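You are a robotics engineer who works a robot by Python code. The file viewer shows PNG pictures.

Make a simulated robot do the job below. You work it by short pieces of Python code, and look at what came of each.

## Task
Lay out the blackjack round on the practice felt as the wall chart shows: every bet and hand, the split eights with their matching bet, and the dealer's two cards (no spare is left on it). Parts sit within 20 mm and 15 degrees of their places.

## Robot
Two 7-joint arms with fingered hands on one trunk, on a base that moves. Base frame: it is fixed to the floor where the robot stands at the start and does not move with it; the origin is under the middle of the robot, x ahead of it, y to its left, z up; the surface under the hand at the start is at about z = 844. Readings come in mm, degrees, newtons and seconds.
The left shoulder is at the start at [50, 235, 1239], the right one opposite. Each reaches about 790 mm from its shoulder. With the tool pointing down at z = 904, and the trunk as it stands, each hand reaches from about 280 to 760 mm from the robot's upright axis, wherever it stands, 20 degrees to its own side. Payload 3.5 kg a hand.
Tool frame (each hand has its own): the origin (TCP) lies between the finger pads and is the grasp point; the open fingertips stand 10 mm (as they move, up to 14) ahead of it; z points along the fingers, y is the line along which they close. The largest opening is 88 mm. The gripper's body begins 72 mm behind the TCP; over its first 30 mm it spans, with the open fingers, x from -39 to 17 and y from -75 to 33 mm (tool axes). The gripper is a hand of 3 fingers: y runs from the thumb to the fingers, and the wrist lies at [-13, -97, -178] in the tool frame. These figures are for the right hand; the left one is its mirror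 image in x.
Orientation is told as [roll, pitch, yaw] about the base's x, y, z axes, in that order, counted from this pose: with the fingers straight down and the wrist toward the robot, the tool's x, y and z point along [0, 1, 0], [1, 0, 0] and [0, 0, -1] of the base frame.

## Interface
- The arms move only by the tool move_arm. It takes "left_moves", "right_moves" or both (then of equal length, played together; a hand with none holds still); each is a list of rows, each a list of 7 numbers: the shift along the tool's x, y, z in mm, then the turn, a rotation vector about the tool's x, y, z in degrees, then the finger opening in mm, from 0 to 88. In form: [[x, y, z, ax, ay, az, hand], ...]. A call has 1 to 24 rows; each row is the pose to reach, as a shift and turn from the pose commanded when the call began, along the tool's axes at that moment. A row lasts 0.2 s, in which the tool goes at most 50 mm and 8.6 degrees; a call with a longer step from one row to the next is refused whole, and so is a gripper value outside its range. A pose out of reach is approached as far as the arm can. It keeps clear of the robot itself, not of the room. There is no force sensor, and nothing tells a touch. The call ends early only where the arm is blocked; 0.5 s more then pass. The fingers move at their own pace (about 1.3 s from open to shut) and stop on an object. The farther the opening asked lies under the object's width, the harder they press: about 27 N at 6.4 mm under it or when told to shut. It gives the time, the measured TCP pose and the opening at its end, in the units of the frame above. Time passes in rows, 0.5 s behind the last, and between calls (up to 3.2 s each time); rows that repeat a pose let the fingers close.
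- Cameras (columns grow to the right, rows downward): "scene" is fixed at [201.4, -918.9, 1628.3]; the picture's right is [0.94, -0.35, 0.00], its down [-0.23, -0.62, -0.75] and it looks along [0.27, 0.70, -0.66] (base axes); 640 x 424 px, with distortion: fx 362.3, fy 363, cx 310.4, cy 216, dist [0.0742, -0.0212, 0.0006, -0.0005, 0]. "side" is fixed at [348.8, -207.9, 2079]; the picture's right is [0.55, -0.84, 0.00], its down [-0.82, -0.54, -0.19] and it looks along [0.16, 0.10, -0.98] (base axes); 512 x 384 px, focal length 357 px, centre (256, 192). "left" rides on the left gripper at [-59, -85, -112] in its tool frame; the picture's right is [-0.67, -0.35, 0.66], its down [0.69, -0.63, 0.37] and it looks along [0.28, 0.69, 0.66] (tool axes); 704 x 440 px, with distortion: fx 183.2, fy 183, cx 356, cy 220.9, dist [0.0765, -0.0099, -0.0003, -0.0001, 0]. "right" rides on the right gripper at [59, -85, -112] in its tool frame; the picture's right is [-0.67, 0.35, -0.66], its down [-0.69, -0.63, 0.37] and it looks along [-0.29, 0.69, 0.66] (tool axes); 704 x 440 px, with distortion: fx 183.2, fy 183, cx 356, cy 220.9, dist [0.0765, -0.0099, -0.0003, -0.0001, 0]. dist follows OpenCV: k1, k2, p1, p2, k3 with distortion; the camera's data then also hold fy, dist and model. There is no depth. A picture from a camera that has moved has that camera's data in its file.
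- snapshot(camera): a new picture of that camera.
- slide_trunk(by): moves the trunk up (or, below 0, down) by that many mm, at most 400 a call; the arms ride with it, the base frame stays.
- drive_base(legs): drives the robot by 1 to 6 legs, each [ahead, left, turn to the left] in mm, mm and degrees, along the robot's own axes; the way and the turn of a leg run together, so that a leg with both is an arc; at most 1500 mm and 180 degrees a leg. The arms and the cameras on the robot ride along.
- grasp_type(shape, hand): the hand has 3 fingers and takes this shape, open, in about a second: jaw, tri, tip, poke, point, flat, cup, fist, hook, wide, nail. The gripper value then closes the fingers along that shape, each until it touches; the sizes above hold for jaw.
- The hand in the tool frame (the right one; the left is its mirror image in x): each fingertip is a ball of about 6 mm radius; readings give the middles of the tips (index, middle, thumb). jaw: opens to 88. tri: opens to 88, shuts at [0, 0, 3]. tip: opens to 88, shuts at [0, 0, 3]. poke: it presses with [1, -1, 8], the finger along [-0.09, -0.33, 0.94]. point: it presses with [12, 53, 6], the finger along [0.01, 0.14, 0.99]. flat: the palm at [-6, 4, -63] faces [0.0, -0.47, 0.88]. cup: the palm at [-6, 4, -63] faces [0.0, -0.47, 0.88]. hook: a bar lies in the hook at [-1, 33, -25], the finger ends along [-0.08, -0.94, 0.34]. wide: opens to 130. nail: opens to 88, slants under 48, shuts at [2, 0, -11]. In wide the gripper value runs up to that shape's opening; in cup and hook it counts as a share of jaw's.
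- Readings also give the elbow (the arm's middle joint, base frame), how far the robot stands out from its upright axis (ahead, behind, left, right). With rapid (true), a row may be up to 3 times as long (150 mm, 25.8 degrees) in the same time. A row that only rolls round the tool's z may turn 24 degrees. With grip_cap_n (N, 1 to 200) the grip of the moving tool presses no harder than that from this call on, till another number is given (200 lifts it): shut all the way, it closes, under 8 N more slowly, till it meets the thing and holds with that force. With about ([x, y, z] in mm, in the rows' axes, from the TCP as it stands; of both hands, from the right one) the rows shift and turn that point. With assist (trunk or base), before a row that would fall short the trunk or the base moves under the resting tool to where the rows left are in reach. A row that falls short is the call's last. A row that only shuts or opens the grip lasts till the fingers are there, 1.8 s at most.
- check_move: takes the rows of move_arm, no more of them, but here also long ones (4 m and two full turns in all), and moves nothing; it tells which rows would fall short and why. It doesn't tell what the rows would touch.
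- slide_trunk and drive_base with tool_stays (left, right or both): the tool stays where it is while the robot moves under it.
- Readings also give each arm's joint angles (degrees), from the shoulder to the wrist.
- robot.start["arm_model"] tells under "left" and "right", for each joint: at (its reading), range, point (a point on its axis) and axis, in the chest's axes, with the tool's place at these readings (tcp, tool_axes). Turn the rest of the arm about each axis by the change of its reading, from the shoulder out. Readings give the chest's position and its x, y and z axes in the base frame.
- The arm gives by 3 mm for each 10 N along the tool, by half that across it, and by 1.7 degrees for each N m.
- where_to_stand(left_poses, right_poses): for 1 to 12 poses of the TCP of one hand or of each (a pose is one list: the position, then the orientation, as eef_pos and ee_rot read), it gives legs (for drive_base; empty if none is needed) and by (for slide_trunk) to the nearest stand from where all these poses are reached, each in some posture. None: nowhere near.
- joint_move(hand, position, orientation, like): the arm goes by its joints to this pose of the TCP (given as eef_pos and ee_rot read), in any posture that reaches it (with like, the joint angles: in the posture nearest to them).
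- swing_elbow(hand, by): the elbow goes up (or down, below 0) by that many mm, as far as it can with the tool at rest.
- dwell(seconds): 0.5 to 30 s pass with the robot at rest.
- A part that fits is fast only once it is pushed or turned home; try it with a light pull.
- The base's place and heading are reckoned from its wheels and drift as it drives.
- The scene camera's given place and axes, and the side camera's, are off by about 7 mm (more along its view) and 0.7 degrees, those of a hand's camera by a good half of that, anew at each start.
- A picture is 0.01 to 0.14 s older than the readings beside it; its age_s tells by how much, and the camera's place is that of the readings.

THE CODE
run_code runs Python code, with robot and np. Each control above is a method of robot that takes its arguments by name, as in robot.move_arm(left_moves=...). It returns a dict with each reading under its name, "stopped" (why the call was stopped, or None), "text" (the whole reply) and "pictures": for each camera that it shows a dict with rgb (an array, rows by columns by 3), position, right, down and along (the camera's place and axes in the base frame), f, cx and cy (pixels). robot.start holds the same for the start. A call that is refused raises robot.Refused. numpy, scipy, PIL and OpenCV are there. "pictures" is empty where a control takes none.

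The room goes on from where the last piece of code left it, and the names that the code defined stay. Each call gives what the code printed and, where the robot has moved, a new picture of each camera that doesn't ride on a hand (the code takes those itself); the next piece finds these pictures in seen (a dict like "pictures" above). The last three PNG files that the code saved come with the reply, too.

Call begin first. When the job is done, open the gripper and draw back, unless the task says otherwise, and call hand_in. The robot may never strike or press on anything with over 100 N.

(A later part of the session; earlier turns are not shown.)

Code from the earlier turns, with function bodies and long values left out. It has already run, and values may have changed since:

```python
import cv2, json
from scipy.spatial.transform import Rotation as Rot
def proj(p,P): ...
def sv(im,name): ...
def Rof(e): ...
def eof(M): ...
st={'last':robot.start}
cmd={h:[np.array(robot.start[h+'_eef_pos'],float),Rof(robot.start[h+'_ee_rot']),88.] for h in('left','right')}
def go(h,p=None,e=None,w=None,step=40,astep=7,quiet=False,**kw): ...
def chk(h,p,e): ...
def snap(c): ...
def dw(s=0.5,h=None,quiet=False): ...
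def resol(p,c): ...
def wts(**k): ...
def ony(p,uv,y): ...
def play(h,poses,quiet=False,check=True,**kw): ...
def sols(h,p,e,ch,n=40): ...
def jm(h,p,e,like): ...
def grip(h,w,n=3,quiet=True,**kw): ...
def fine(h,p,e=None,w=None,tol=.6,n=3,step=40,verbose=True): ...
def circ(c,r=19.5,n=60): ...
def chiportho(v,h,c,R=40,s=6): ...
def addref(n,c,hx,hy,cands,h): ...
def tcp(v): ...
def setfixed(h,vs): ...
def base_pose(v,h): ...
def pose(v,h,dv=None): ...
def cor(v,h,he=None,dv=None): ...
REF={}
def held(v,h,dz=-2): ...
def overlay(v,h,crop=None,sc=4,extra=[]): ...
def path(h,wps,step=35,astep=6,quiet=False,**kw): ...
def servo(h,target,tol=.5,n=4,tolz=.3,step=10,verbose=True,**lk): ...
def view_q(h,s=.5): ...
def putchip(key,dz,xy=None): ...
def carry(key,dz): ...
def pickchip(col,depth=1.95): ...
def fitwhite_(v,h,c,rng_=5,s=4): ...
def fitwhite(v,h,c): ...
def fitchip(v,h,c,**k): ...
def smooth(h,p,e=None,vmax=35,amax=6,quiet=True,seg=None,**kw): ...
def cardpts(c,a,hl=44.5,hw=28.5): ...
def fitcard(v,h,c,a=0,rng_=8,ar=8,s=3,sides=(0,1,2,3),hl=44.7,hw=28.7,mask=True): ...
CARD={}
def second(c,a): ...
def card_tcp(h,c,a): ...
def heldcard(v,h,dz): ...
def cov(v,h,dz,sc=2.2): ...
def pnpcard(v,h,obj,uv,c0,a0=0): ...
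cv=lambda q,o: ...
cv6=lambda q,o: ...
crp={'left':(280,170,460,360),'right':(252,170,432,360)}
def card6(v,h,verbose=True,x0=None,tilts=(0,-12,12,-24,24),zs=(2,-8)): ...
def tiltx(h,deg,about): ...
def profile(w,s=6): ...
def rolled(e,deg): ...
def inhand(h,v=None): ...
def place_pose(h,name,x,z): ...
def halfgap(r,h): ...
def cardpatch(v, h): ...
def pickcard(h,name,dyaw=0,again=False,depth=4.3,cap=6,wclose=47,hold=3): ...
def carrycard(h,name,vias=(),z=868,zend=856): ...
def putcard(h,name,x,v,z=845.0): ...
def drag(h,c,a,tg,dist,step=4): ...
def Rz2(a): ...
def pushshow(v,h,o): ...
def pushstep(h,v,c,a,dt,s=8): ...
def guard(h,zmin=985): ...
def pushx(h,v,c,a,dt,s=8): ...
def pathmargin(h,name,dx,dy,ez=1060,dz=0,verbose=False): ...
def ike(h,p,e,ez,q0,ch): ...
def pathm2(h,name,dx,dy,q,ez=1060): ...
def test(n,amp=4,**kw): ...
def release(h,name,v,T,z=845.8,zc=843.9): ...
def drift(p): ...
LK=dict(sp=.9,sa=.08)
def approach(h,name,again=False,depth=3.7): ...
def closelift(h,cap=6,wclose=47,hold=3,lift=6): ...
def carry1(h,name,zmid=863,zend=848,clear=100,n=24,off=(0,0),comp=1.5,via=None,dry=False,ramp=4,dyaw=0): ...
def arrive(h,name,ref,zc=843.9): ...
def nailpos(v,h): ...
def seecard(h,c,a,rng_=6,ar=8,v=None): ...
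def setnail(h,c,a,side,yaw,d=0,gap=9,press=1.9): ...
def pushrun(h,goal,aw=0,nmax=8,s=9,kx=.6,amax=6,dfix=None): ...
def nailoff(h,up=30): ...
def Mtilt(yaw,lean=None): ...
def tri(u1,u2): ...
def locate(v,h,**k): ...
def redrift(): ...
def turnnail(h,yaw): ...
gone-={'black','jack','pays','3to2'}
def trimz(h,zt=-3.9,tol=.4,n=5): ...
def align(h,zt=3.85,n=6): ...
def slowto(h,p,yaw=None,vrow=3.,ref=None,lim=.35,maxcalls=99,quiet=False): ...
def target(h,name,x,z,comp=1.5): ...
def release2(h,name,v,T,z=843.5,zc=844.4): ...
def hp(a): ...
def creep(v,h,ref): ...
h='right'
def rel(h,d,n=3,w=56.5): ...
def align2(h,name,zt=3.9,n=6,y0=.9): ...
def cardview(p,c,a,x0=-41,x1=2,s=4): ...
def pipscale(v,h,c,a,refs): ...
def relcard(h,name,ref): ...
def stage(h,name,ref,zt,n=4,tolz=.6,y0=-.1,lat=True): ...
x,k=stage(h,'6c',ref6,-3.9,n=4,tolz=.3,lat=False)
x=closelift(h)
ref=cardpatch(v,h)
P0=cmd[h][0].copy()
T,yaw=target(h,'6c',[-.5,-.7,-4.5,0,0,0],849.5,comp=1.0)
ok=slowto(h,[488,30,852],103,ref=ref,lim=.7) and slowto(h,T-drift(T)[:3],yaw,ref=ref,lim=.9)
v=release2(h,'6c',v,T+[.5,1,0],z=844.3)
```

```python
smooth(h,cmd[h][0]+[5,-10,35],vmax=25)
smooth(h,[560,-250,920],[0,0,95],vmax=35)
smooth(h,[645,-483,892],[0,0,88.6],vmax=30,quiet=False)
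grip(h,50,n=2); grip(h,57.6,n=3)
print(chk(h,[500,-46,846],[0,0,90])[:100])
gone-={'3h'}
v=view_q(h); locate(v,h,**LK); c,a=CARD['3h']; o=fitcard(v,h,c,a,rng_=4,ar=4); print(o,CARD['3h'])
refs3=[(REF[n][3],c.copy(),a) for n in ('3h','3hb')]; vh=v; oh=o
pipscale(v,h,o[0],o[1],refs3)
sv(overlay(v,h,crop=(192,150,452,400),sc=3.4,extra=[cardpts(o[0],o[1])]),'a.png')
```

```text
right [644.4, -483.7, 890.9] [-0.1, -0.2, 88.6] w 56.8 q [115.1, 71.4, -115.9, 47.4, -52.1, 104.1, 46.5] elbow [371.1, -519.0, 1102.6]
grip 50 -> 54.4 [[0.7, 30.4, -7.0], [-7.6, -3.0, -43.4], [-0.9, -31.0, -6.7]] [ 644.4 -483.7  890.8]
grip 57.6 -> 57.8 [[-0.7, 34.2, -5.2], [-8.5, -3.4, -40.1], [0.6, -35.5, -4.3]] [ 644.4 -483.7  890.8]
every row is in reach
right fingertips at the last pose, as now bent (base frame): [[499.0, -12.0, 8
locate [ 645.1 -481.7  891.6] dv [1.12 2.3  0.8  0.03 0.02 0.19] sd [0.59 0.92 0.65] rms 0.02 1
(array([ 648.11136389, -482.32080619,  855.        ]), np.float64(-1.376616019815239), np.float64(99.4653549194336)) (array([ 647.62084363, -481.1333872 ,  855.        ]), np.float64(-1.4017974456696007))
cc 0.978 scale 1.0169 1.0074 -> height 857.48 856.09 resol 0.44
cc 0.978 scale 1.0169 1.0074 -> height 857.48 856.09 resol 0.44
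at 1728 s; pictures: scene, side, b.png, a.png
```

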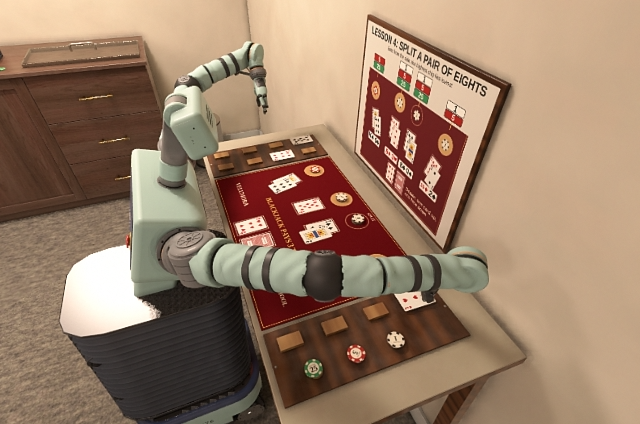

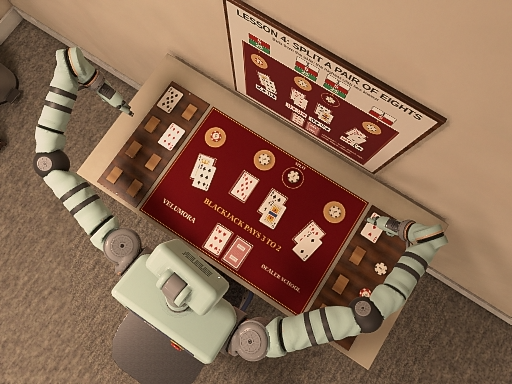

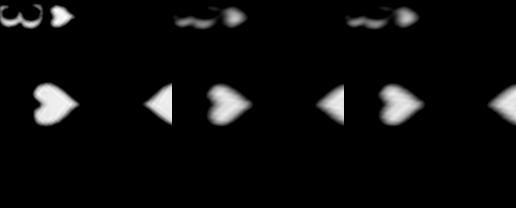

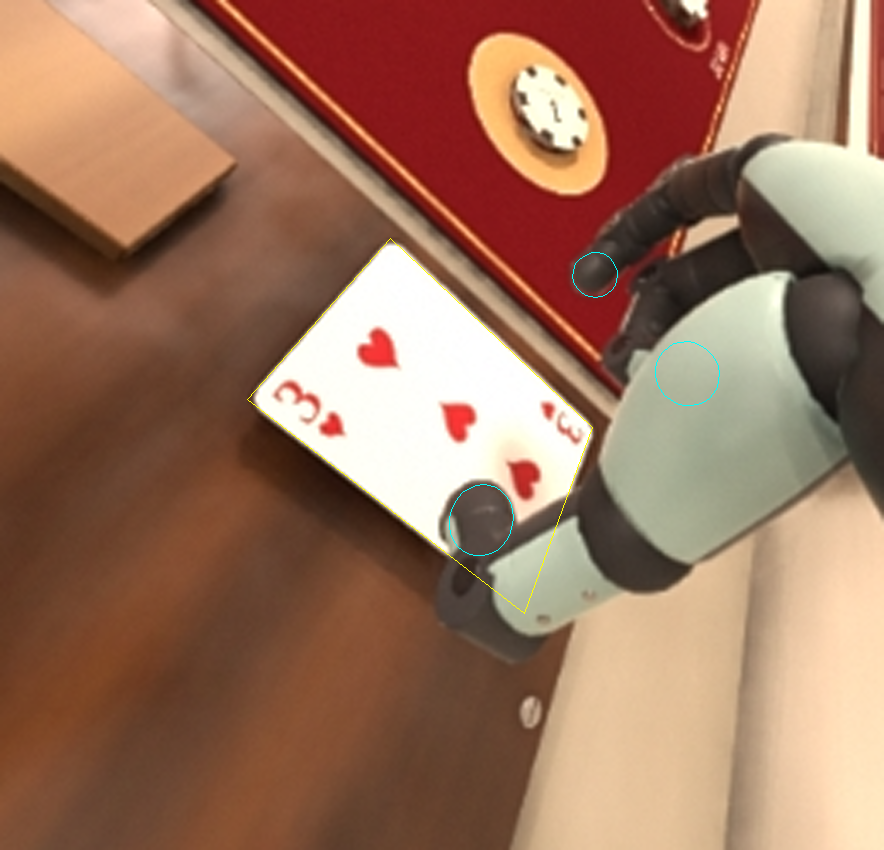

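```python
gone|={'3h','3hb'}
VS=[]
for P in ([590,-510,950],[560,-480,925],[600,-440,935]):
    smooth(h,P,[0,0,90],vmax=30); v=view_q(h); locate(v,h,**LK); VS.append(v)
def pips(v):
    p=cor(v,h); c,a=CARD['3h']; im=hp(cardview(p,c,a,x0=-42,x1=42)); n,lab,stt,_=cv2.connectedComponentsWithStats((im>.15).astype(np.uint8)); out=[]
    for i in range(1,n):
        if stt[i,4]>700:
            m=cv2.dilate((lab==i).astype(np.uint8),np.ones((5,5),np.uint8))*im; yy,xx=np.indices(m.shape); out.append([(m*xx).sum()/m.sum()/4-42,(m*yy).sum()/m.sum()/4-26])
    return np.array(sorted(out)),im
ims=[]
for v in VS+[vh]:
    o,im=pips(v); print(np.round(o,2).tolist(),round(resol(cor(v,h),CARD['3h'][0]),2)); ims.append(im)
sv((np.hstack(ims)*400).clip(0,255).astype(np.uint8)[...,None].repeat(3,2),'b.png')
```

```text
locate [ 590.5 -509.2  948.9] dv [1.2  2.18 0.54 0.01 0.02 0.2 ] sd [0.5  0.56 0.57] rms 0.04 3
locate [ 559.1 -478.7  925.3] dv [ 1.41  2.   -0.31 -0.   -0.01  0.2 ] sd [0.45 0.48 0.5 ] rms 0.02 3
locate [ 599.3 -438.4  934.8] dv [ 0.97  2.1   0.01 -0.01  0.01  0.17] sd [0.43 0.34 0.45] rms 0.04 4
[[-27.44, -0.65], [-4.85, -15.27], [2.11, -0.63], [29.32, 0.75]] 0.6
[[-24.12, 9.22], [-16.55, -22.47], [28.62, -0.79]] 0.63
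[[-27.5, -0.89], [1.93, -0.92], [26.58, 20.46], [28.52, -1.06]] 0.89
[[-27.49, -1.21], [2.05, -1.34], [27.23, -15.61], [28.74, -1.46]] 0.91
at 1733 s; pictures: scene, side, b.png
```

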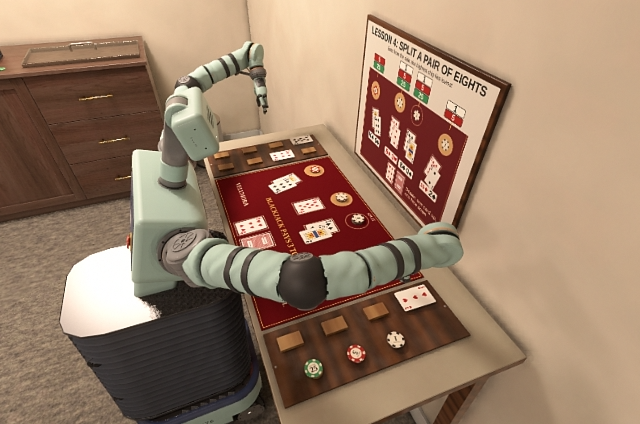

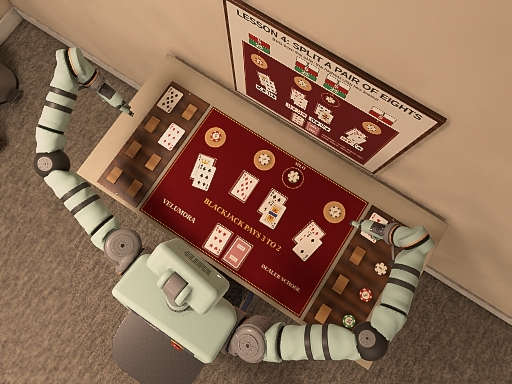

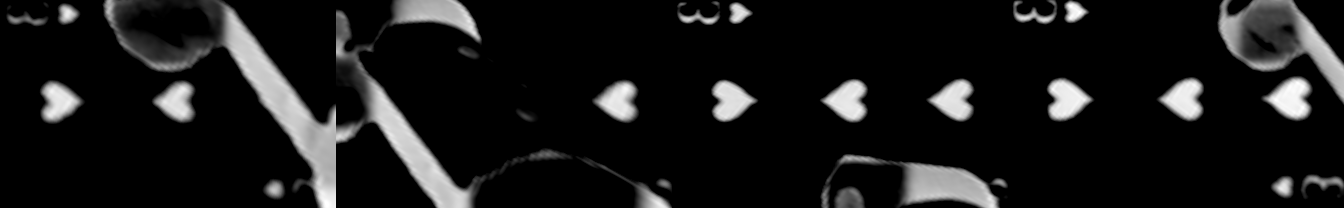

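```python
o=fitcard(VS[2],h,CARD['3h'][0],CARD['3h'][1],rng_=2,ar=2); print(o); ref3=(cor(VS[2],h),o[0],o[1]); CARD['3h']=(o[0],o[1])
c,a=CARD['3h']
smooth(h,np.r_[c[:2],892]-drift(c)[:3],[0,0,a+90],vmax=25); smooth(h,np.r_[c[:2],871]-drift(c)[:3],vmax=10); print(st['last']['right_fingertips'],st['last']['right_joint angles'])
stage(h,'3h',ref3,6,n=4,tolz=1)
stage(h,'3h',ref3,.5,n=5,tolz=.8)
x,k=stage(h,'3h',ref3,-3.9,n=4,tolz=.3,lat=False); print(x,k)
```

```text
(array([ 648.03034479, -482.05867086,  855.        ]), np.float64(-1.3649511711608078), np.float64(137.17518615722656))
[[-0.7, 34.2, -5.2], [-8.5, -3.4, -40.1], [-0.5, -35.4, -5.6]] [113.5, 70.4, -116.6, 46.9, -50.5, 102.3, 45.8]
   card in hand [ 0.12 -0.1  14.91] yaw 0.04 locate depth -15.08 scales 1.0032 1.0001 cc 0.837 score 89 [ 648.1 -482.4]
Traceback (most recent call last):
  File "code216", line 4, in <module>
    stage(h,'3h',ref3,6,n=4,tolz=1)
    ~~~~~^^^^^^^^^^^^^^^^^^^^^^^^^^
  File "code209", line 13, in stage
    x,dy,k=relcard(h,name,ref); e=x-[0,y0,zt]
           ~~~~~~~^^^^^^^^^^^^
  File "code209", line 9, in relcard
    assert cc>.9 and o2[2]>40 and np.abs(x[:2]).max()<4 and abs(dy)<3,'implausible'
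           ^^^^^^^^^^^^^^^^^^^^^^^^^^^^^^^^^^^^^^^^^^^^^^^^^^^^^^^^^^
AssertionError: implausible
at 1736 s; pictures: scene, side, a.png
```

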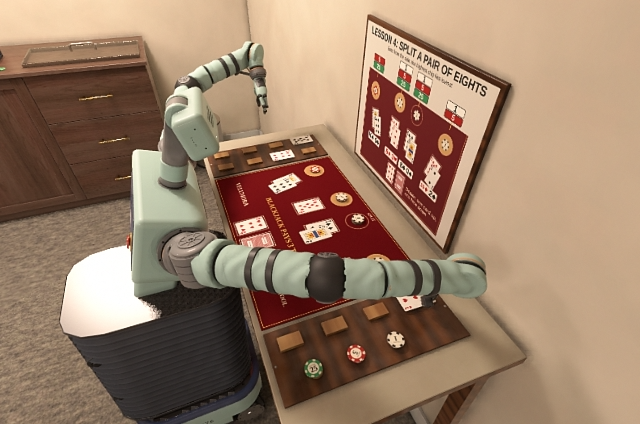

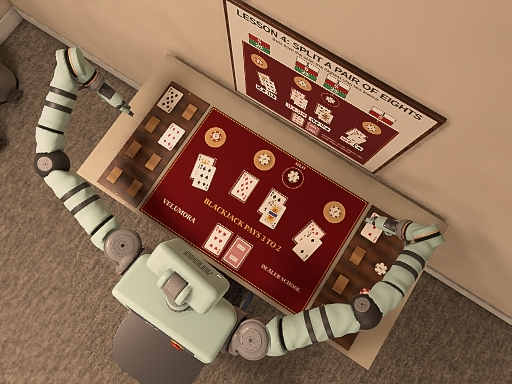

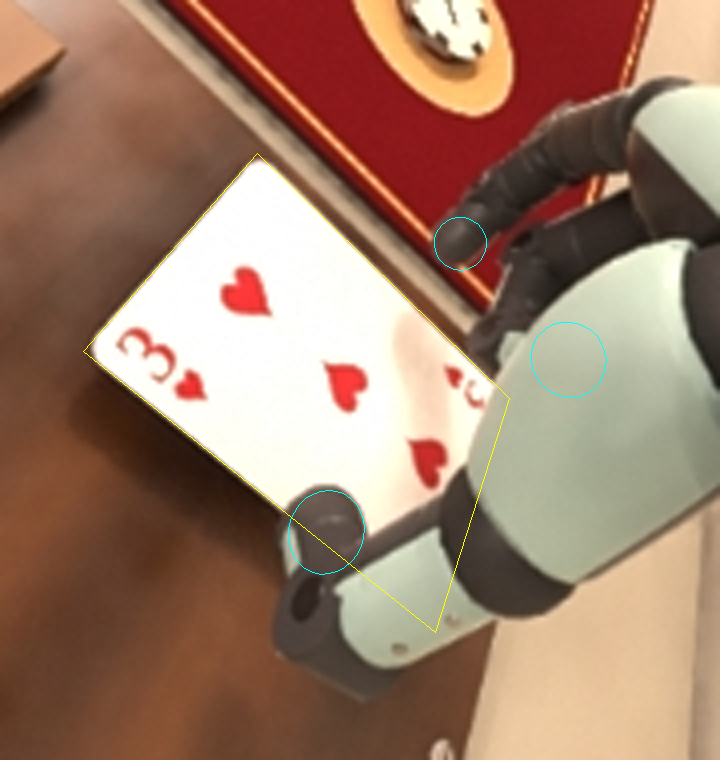

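```python
def cardview(p,c,a,x0=-41,x1=9,s=4):
    X,Y=np.meshgrid(np.arange(x0,x1,1/s),np.arange(-26,10,1/s)); P=np.stack([X,Y],-1)@Rz2(a).T+c[:2]; P=np.concatenate([P,np.full(X.shape+(1,),c[2])],-1)
    uv=proj(p,P).astype(np.float32); im=cv2.remap(p['rgb'][...,1].astype(np.float32),uv[...,0],uv[...,1],cv2.INTER_CUBIC)
    m=(X>-14)&(Y<-10); im[m]=np.percentile(im[(X>-18)&(X<-12)&(Y>-10)],80); return im
stage(h,'3h',ref3,6,n=4,tolz=1)
stage(h,'3h',ref3,.5,n=5,tolz=.8)
x,k=stage(h,'3h',ref3,-3.9,n=4,tolz=.3,lat=False); print(x,k)
```

```text
card in hand [ 0.19  0.11 15.35] yaw -0.36 locate depth -15.18 scales 0.9982 0.997 cc 0.997 score 86 [ 648.  -482.2]
   card in hand [-0.47  0.33  6.37] yaw -0.49 locate depth -6.07 scales 0.9971 0.9932 cc 0.997 score 78 [ 648.6 -482.6]
   card in hand [-0.48  0.36  6.35] yaw -0.44 locate depth -6.02 scales 0.9969 0.9923 cc 0.997 score 78 [ 648.5 -482.6]
   card in hand [-0.52 -0.23  0.42] yaw 0.9 locate depth -0.6 scales 1.0039 1.0002 cc 0.996 score 75 [ 648.6 -481.3]
   card in hand [-0.1  -0.82  0.07] yaw -0.01 locate depth 0.18 scales 0.997 0.9949 cc 0.994 score 76 [ 648.2 -482.5]
   card in hand [-0.11 -0.51  0.03] yaw 0.61 locate depth 0.23 scales 0.9969 0.9948 cc 0.994 score 75 [ 648.2 -482.5]
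   card in hand [-0.08 -0.35 -0.04] yaw -1.3 locate depth 0.48 scales 0.9949 0.9909 cc 0.996 score 75 [ 647.4 -483.4]
   card in hand [-0.08 -0.36  0.  ] yaw -1.32 locate depth 0.37 scales 0.9956 0.9921 cc 0.996 score 75 [ 647.4 -483.4]
   card in hand [-0.56  0.58 -3.04] yaw -0.58 locate depth 2.84 scales 1.004 1.0011 cc 0.995 score 71 [ 647.1 -481.4]
   card in hand [ 0.25 -0.23 -3.79] yaw -2.16 locate depth 4.31 scales 0.9932 0.9899 cc 0.996 score 70 [ 647.3 -483.6]
[ 0.25111733 -0.22501461 -3.78814762] 0.99667096
at 1746 s; pictures: scene, side, a.png
```

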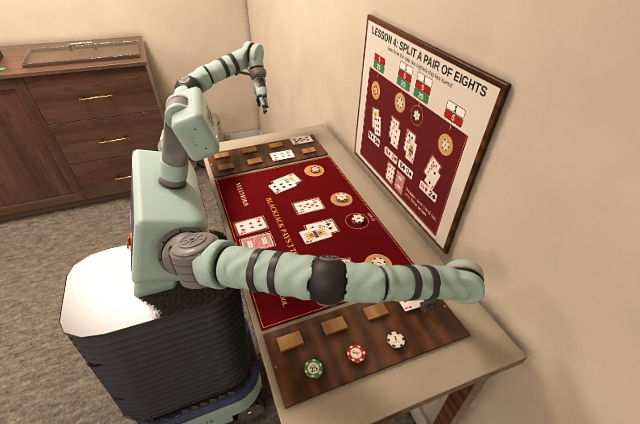

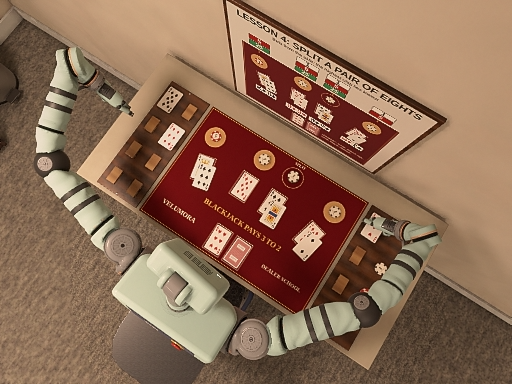

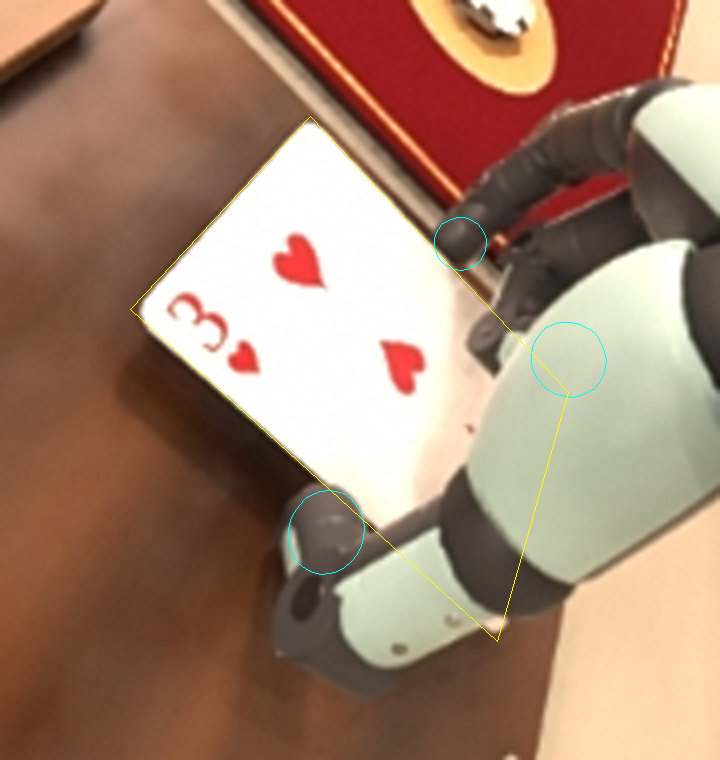

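```python
v=st['v']; yw=eof(pose(v,h)[1]); print(yw, CARD['3h'][1]+90)
dy=CARD['3h'][1]+90-yw[2]
go(h,cmd[h][0]+[0,0,-.3],Rot.from_euler('z',np.clip(dy,-2.5,2.5),degrees=True).as_matrix()@cmd[h][1],quiet=True,check=False)
x,dy,k=relcard(h,'3h',ref3); print(eof(pose(st['v'],h)[1]))
```

```text
[ 0.25982073 -0.16097982 89.88554997] 88.63504882883919
   card in hand [-0.3   0.19 -4.37] yaw -0.83 locate depth 3.94 scales 1.0073 1.0054 cc 0.993 score 72 [ 647.9 -481.5]
[ 0.37262442 -0.25888912 88.63769151]
at 1747 s; pictures: scene, side, a.png
```

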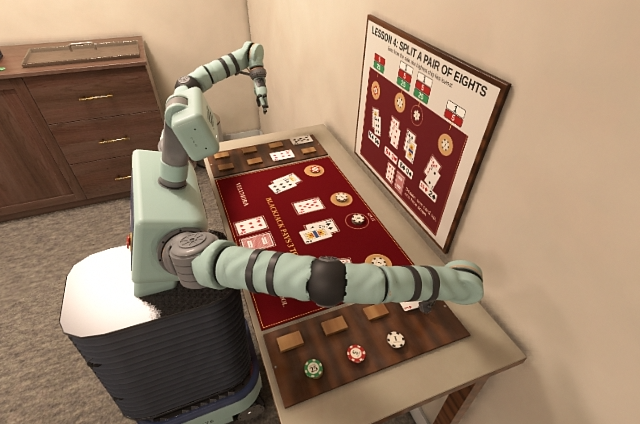

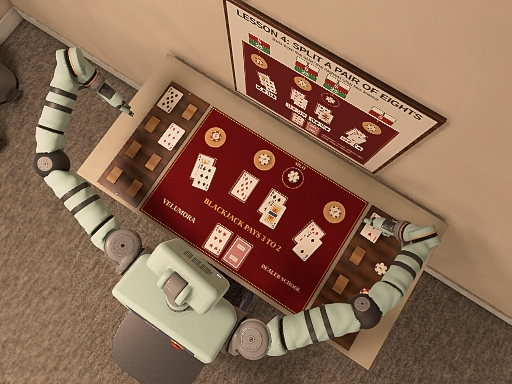

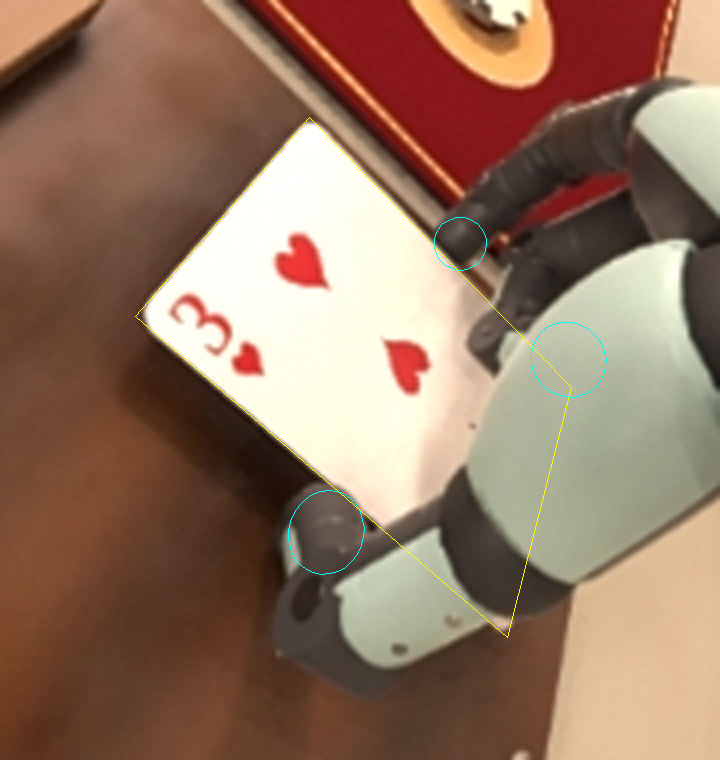

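```python
for i in range(4):
    go(h,cmd[h][0]+[0,0,.35],quiet=True,check=False)
    x,dy,k=relcard(h,'3h',ref3)
    if x[2]>-4.15: break
```

```text
card in hand [-0.32  0.24 -3.44] yaw -0.39 locate depth 3.29 scales 1.0031 1.0005 cc 0.995 score 72 [ 648.  -481.2]
at 1748 s; pictures: scene, side, a.png
```

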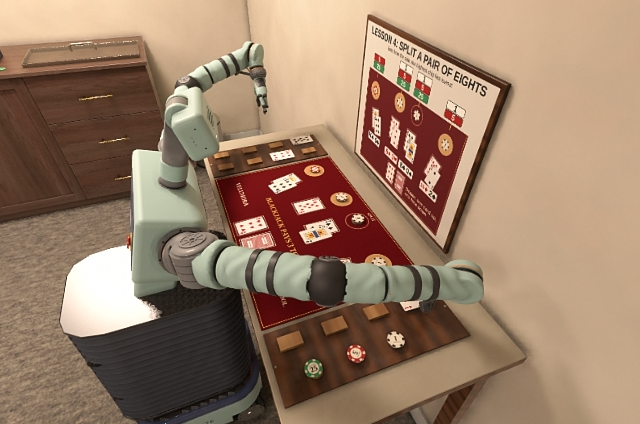

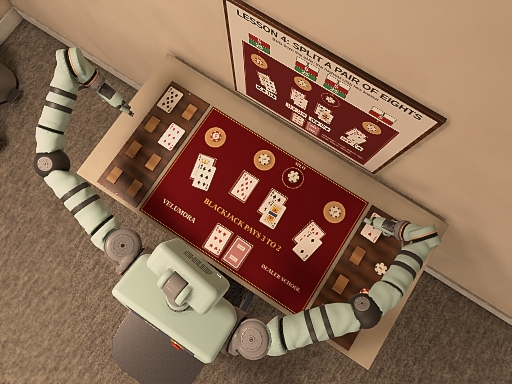

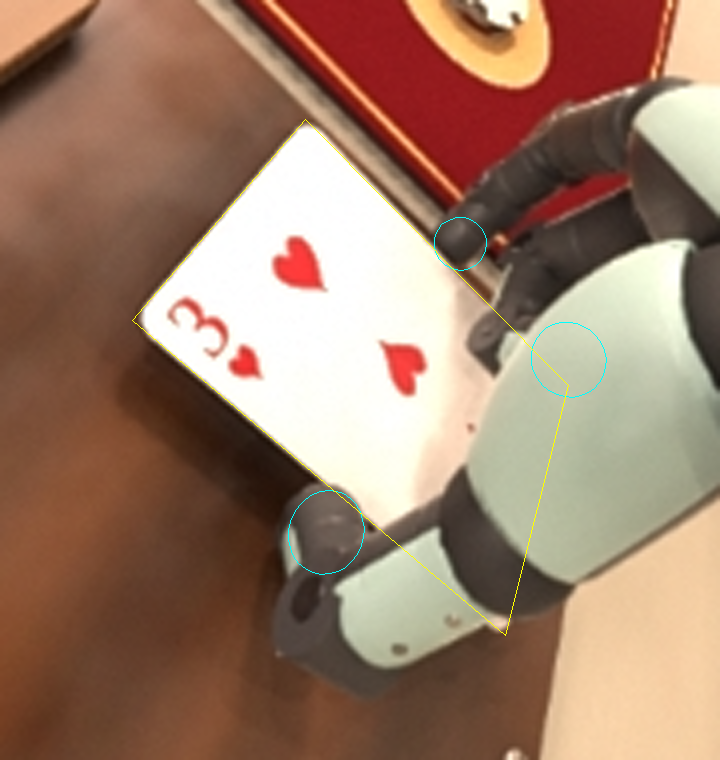

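```python
for i in range(5):
    go(h,cmd[h][0]+[0,0,-.2 if x[2]>-3.85 else .2],quiet=True,check=False)
    x,dy,k=relcard(h,'3h',ref3)
    if -4.2<x[2]<-3.55: break
if -4.2<x[2]<-3.4 and abs(k-.998)<.006:
    closelift(h)
    ref=cardpatch(st['v'],h); dw(1.5,quiet=True); v=view_q(h); creep(v,h,ref); print(v['tips'].tolist())
```

```text
card in hand [-0.65 -0.   -4.46] yaw -0.45 locate depth 4.42 scales 1.0027 0.9963 cc 0.996 score 69 [ 647.6 -483.4]
   card in hand [-0.68 -0.04 -4.5 ] yaw -0.45 locate depth 4.42 scales 1.0032 0.9972 cc 0.996 score 71 [ 647.7 -483.4]
   card in hand [-0.7  -0.04 -4.51] yaw -0.44 locate depth 4.42 scales 1.0032 0.9976 cc 0.995 score 72 [ 647.7 -483.4]
   card in hand [-0.56  0.23 -4.03] yaw 0.35 locate depth 4.12 scales 0.9997 0.9963 cc 0.996 score 71 [ 647.1 -481.9]
grip 47 -> 49.4 [[1.6, 28.8, -9.7], [-7.1, -2.8, -44.4], [0.0, -31.7, -10.3]] [ 645.4 -484.   850.7]
t 1753.2 card6 [-0.2 -0.9 -4.6  0.3  0.1  1.2] score 57 finger edge [27.6 -4.4] thumb edge [-29.4  -4.7] w 49.2
halfgap 29.25 w 49.2
t 1754.7 card6 [-1.6  4.5  1.5 -6.6 -2.5 -0.3] score 56 finger edge [32.9 -1.8] thumb edge [-23.8   4.8] w 49.2
lifted [ 647.24125608 -482.95511064  856.89881763]
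  t 1754.7 slip mm [-0.5299999713897705, 0.41999998688697815] cc 0.998 w 49.2 [[-0.5, 29.2, -9.7], [0.1, -29.7, -9.9]]
  t 1756.8 slip mm [0.0, 0.0] cc 1.0 w 49.2 [[-0.5, 29.2, -9.7], [0.1, -29.7, -9.9]]
[[-0.5, 29.2, -9.7], [-7.8, -3.2, -45.9], [0.1, -29.7, -9.9]]
at 1757 s; pictures: scene, side, a.png
```

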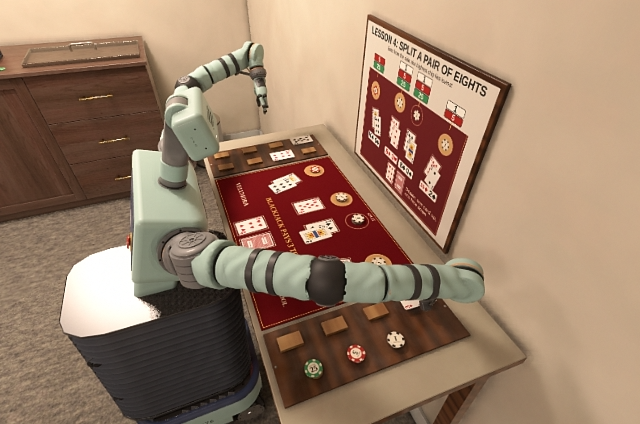

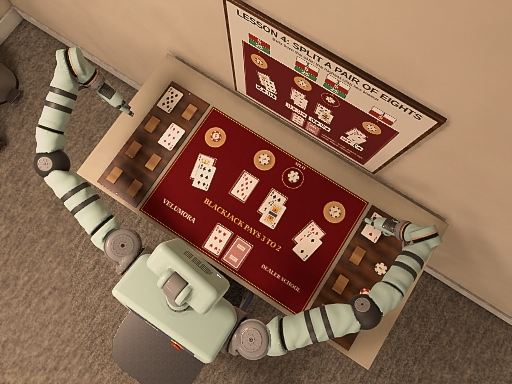

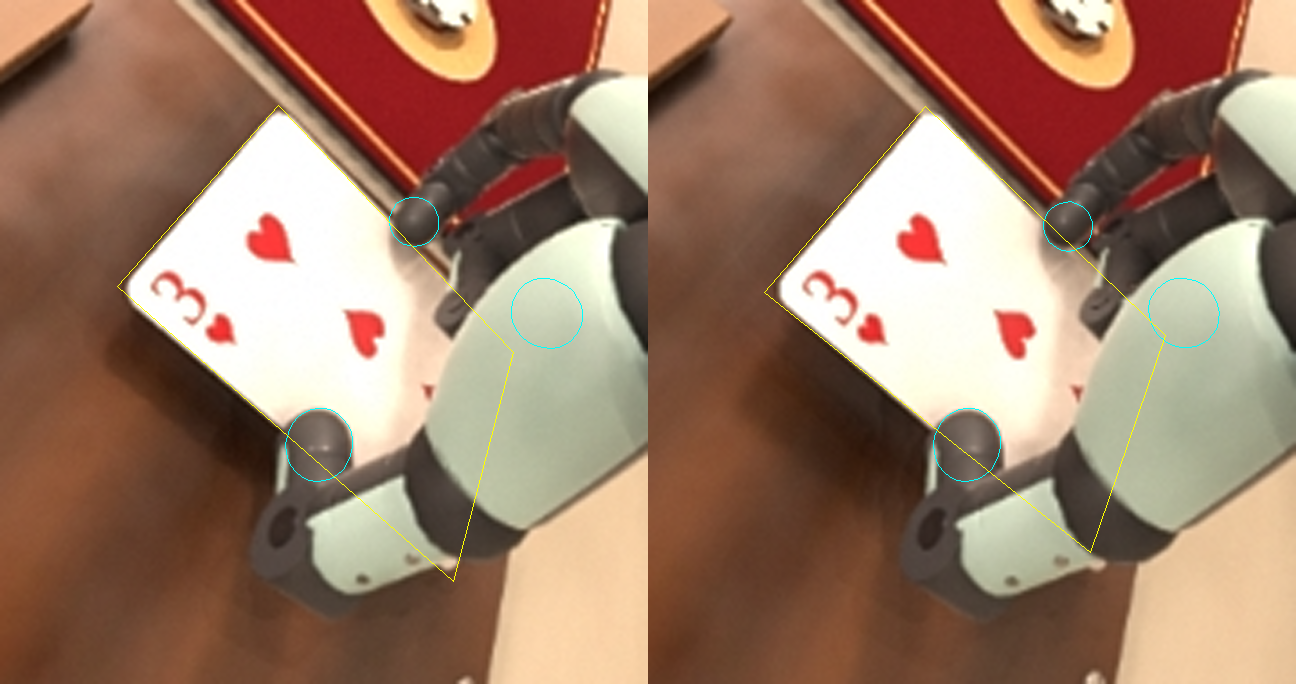

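```python
st['holding']=True; ref=cardpatch(v,h); P0=cmd[h][0].copy()
T,yaw=target(h,'3h',[-.6,-.5,-4.5,0,0,0],849.5,comp=-.8); print(T,yaw,chk(h,T-drift(T)[:3],[0,0,yaw])[:60])
ok=slowto(h,P0+[0,0,5],ref=ref,lim=.5) and slowto(h,[555,-290,860],90,ref=ref,lim=.5) and slowto(h,T-drift(T)[:3]+[3,-40,3],yaw,ref=ref,lim=.7) and slowto(h,T-drift(T)[:3],yaw,ref=ref,lim=.9)
print(ok); v=arrive(h,'3h',ref,zc=844.4)
```

```text
[499.4 -46.9 849.5] 90 every row is in reach
right fingertips at the last pose, as 
[ 648. -484.  863.] q [ 112.   70. -116.   46.  -50.  102.   46.] elb 1088 chest z 1017.9
  t 1758.6 slip mm [-0.009999999776482582, 0.0] cc 1.0 w 49.2 [[-0.5, 29.2, -9.7], [0.1, -29.7, -9.9]]
[ 624. -436.  862.] q [ 120.   76. -120.   68.  -45.   86.   59.] elb 1115 chest z 1017.8
  t 1763.7 slip mm [-0.05000000074505806, 0.019999999552965164] cc 0.999 w 49.2 [[-0.5, 29.2, -9.7], [-0.4, -31.8, -10.1]]
[ 601. -387.  861.] q [ 124.   79. -120.   82.  -45.   75.   71.] elb 1127 chest z 1017.8
  t 1768.8 slip mm [-0.07000000029802322, 0.10000000149011612] cc 0.998 w 49.2 [[-0.5, 29.2, -9.7], [-0.4, -31.8, -10.1]]
[ 578. -339.  861.] q [ 126.   80. -119.   93.  -45.   66.   82.] elb 1134 chest z 1017.9
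  t 1774.1 slip mm [-0.07999999821186066, 0.10000000149011612] cc 0.999 w 49.2 [[-0.5, 29.2, -9.7], [-0.4, -31.8, -10.1]]
[ 555. -290.  860.] q [ 128.   78. -119.  102.  -46.   57.   92.] elb 1141 chest z 1018.0
  t 1779.0 slip mm [-0.09000000357627869, 0.11999999731779099] cc 0.999 w 49.2 [[-0.5, 29.2, -9.7], [-0.4, -31.8, -10.1]]
[ 542. -240.  858.] q [ 130.   74. -118.  107.  -46.   50.  102.] elb 1149 chest z 1018.0
  t 1783.8 slip mm [-0.09000000357627869, 0.12999999523162842] cc 0.999 w 49.2 [[-0.5, 29.2, -9.7], [-0.4, -31.8, -10.1]]
[ 529. -189.  856.] q [ 131.   67. -118.  110.  -45.   42.  112.] elb 1160 chest z 1017.9
  t 1788.8 slip mm [-0.10000000149011612, 0.14000000059604645] cc 0.999 w 49.2 [[-0.5, 29.2, -9.7], [-0.4, -31.8, -10.1]]
[ 516. -139.  854.] q [ 134.   60. -118.  111.  -45.   35.  121.] elb 1168 chest z 1018.0
  t 1793.6 slip mm [-0.10999999940395355, 0.15000000596046448] cc 0.998 w 49.2 [[-0.5, 29.2, -9.7], [-0.4, -31.8, -10.1]]
[503. -88. 852.] q [ 136.   52. -118.  111.  -43.   29.  130.] elb 1179 chest z 1017.8
  t 1798.7 slip mm [-0.12999999523162842, 0.15000000596046448] cc 0.998 w 49.2 [[-0.5, 29.2, -9.7], [-0.4, -31.8, -10.1]]
[500. -48. 850.] q [ 137.   44. -117.  107.  -41.   26.  134.] elb 1179 chest z 1017.9
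  t 1803.1 slip mm [-0.14000000059604645, 0.1599999964237213] cc 0.998 w 49.2 [[-0.5, 29.2, -9.7], [-0.4, -31.8, -10.1]]
True
  t 1803.6 slip mm [-0.11999999731779099, 0.17000000178813934] cc 0.998 w 49.2 [[-0.5, 29.2, -9.7], [-0.4, -31.8, -10.1]]
locate [497.8 -46.8 850.6] dv [-1.31  1.97 -0.27 -0.02 -0.02  0.16] sd [0.11 0.22 0.34] rms 0.08 4
t 1803.6 card6 [-0.9  2.6 -1.9 -6.4 -1.5 -0.1] score 58 finger edge [31.  -5.1] thumb edge [-25.7   1.3] w 49.2
at 1804 s; pictures: scene, side, b.png
```

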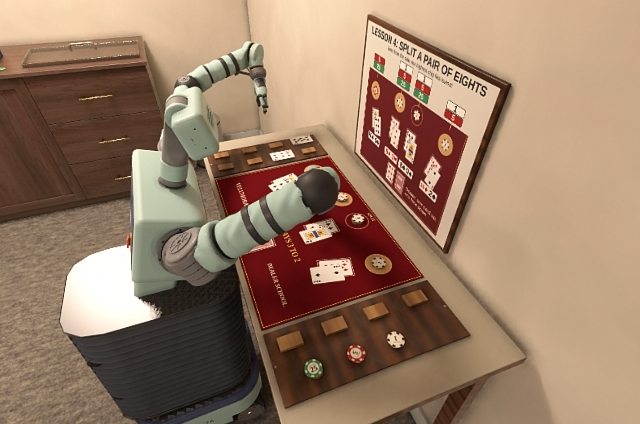

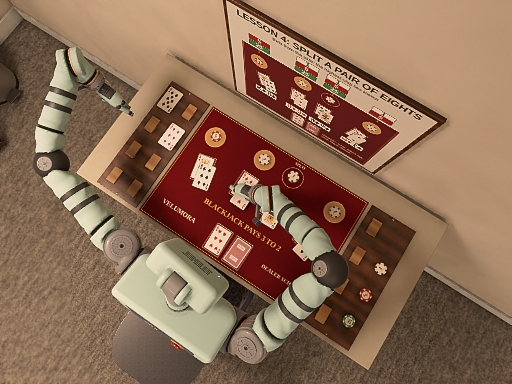

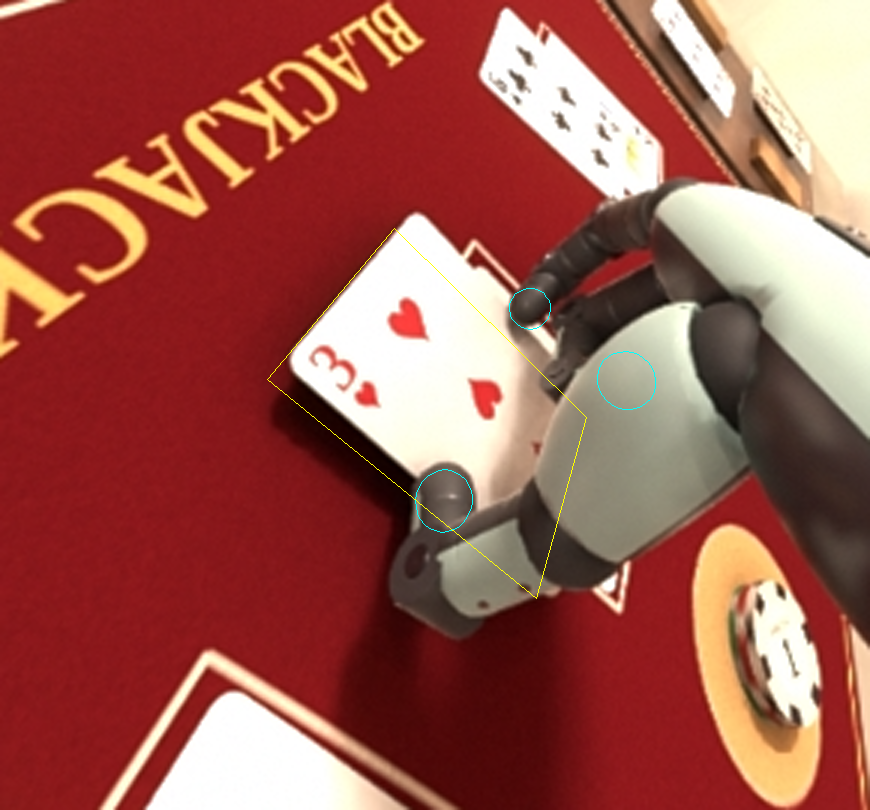

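```python
v=release2(h,'3h',v,T,z=844.3)
```

```text
locate [498.8 -46.8 844.2] dv [-1.24  1.   -0.04 -0.   -0.01  0.09] sd [0.11 0.23 0.32] rms 0.09 4
grip 56.5 -> 56.5 [[0.2, 34.3, -5.9], [-8.1, -2.8, -40.3], [-0.1, -34.7, -7.3]] [499.6 -48.  845.9]
locate [498.5 -47.3 883.9] dv [-2.13  0.9   0.48  0.02  0.01  0.22] sd [0.12 0.2  0.38] rms 0.06 4
3h lies at [499.9 -45.4] -1.5 error [-0.1  1.2] -1.5 score 89
at 1810 s; pictures: scene, side, b.png
```

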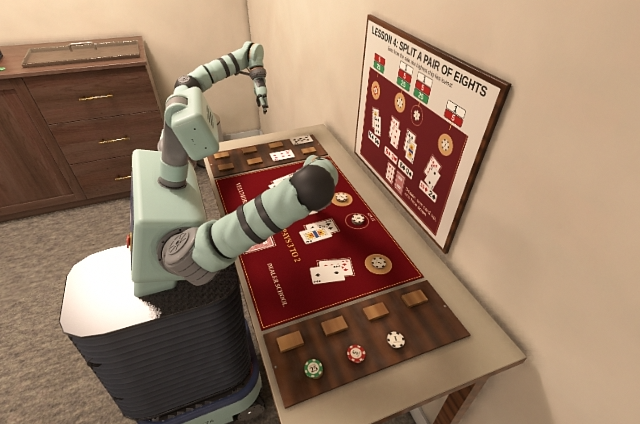

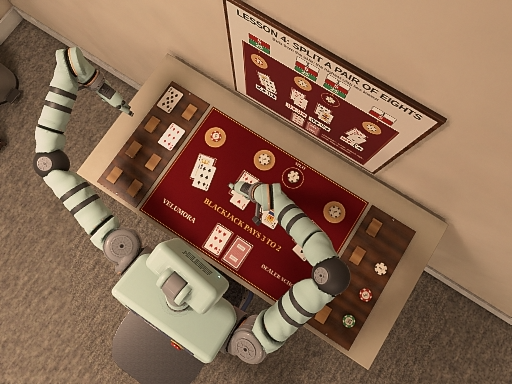

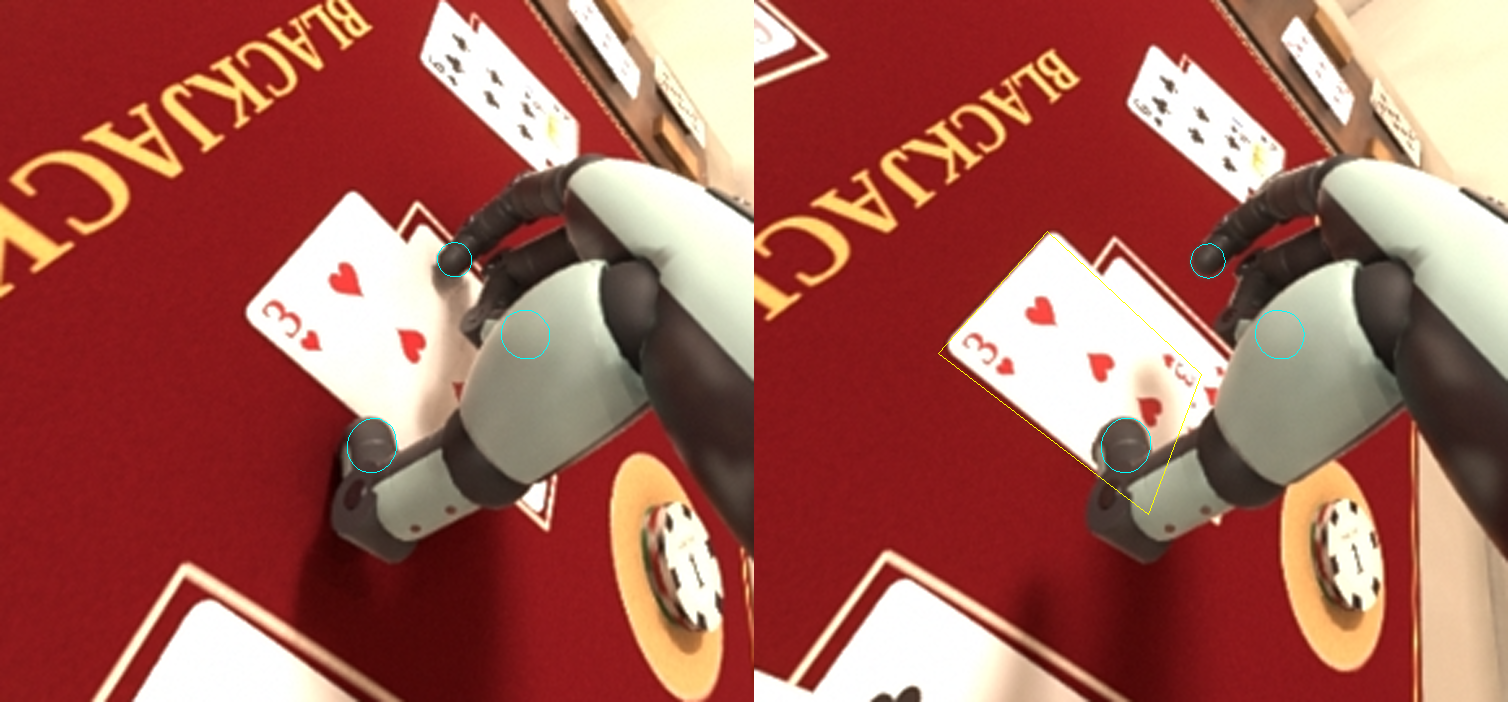

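```python
r=smooth('right',[501.7,-48.3,960],[0,0,90])
L=st['last']
print(L['right_eef_pos'],L['right_elbow'],L['stopped'])
print(chk('right',[540,-330,985],[0,0,90]))
```

```text
[501.5, -48.9, 961.0] [376.8, -388.4, 1226.6] None
every row is in reach
right fingertips at the last pose, as now bent (base frame): [[539.0, -296.0, 990.0], [547.0, -333.0, 1025.0], [539.0, -365.0, 992.0]]
at 1811 s; pictures: scene, side
```

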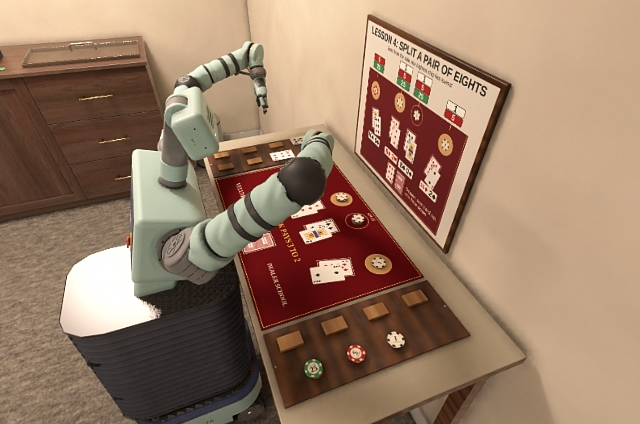

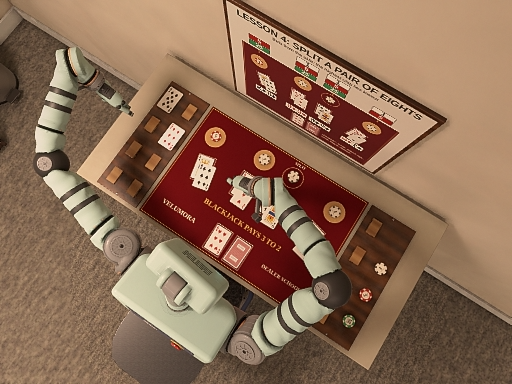

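```python
from PIL import Image
ims=[]
for y in (-130,-260,-410):
    r=smooth('right',[505,y,960],[0,0,90])
    dw(0.5)
    p=snap('right')
    ims.append(p)
    L=st['last']
    print(L['right_eef_pos'],L['right_elbow'],L['stopped'])
print(type(ims[0]), ims[0].keys() if isinstance(ims[0],dict) else '')
for i,p in enumerate(ims):
    im=Image.fromarray(p['rgb']).resize((1408,880),Image.LANCZOS)
    im.save(f'f{i}.png')
```

```text
left pos [506.9, 420.1, 989.9] rot [0.1, 0.1, -87.8] w 57.1 t 1812.8 
right pos [503.8, -129.0, 960.8] rot [0.0, 0.0, 89.8] w 56.7 t 1812.8 
[503.8, -129.0, 960.8] [354.9, -455.7, 1216.6] None
left pos [506.9, 419.9, 990.0] rot [0.1, 0.1, -87.8] w 57.1 t 1814.9 
right pos [503.7, -260.9, 960.9] rot [0.0, 0.0, 89.9] w 56.7 t 1814.9 
[503.7, -260.9, 960.9] [294.4, -543.6, 1181.3] None
left pos [506.8, 419.5, 990.2] rot [0.1, 0.1, -87.8] w 57.1 t 1817.3 
right pos [504.8, -411.5, 960.9] rot [0.0, -0.1, 89.9] w 56.7 t 1817.3 
[504.8, -411.5, 960.9] [235.1, -588.0, 1143.4] None
<class 'dict'> dict_keys(['position', 'right', 'down', 'along', 'f', 'cx', 'cy', 'fy', 'dist', 'model', 'age_s', 'rgb'])
at 1817 s; pictures: scene, side, f0.png, f1.png, f2.png
```

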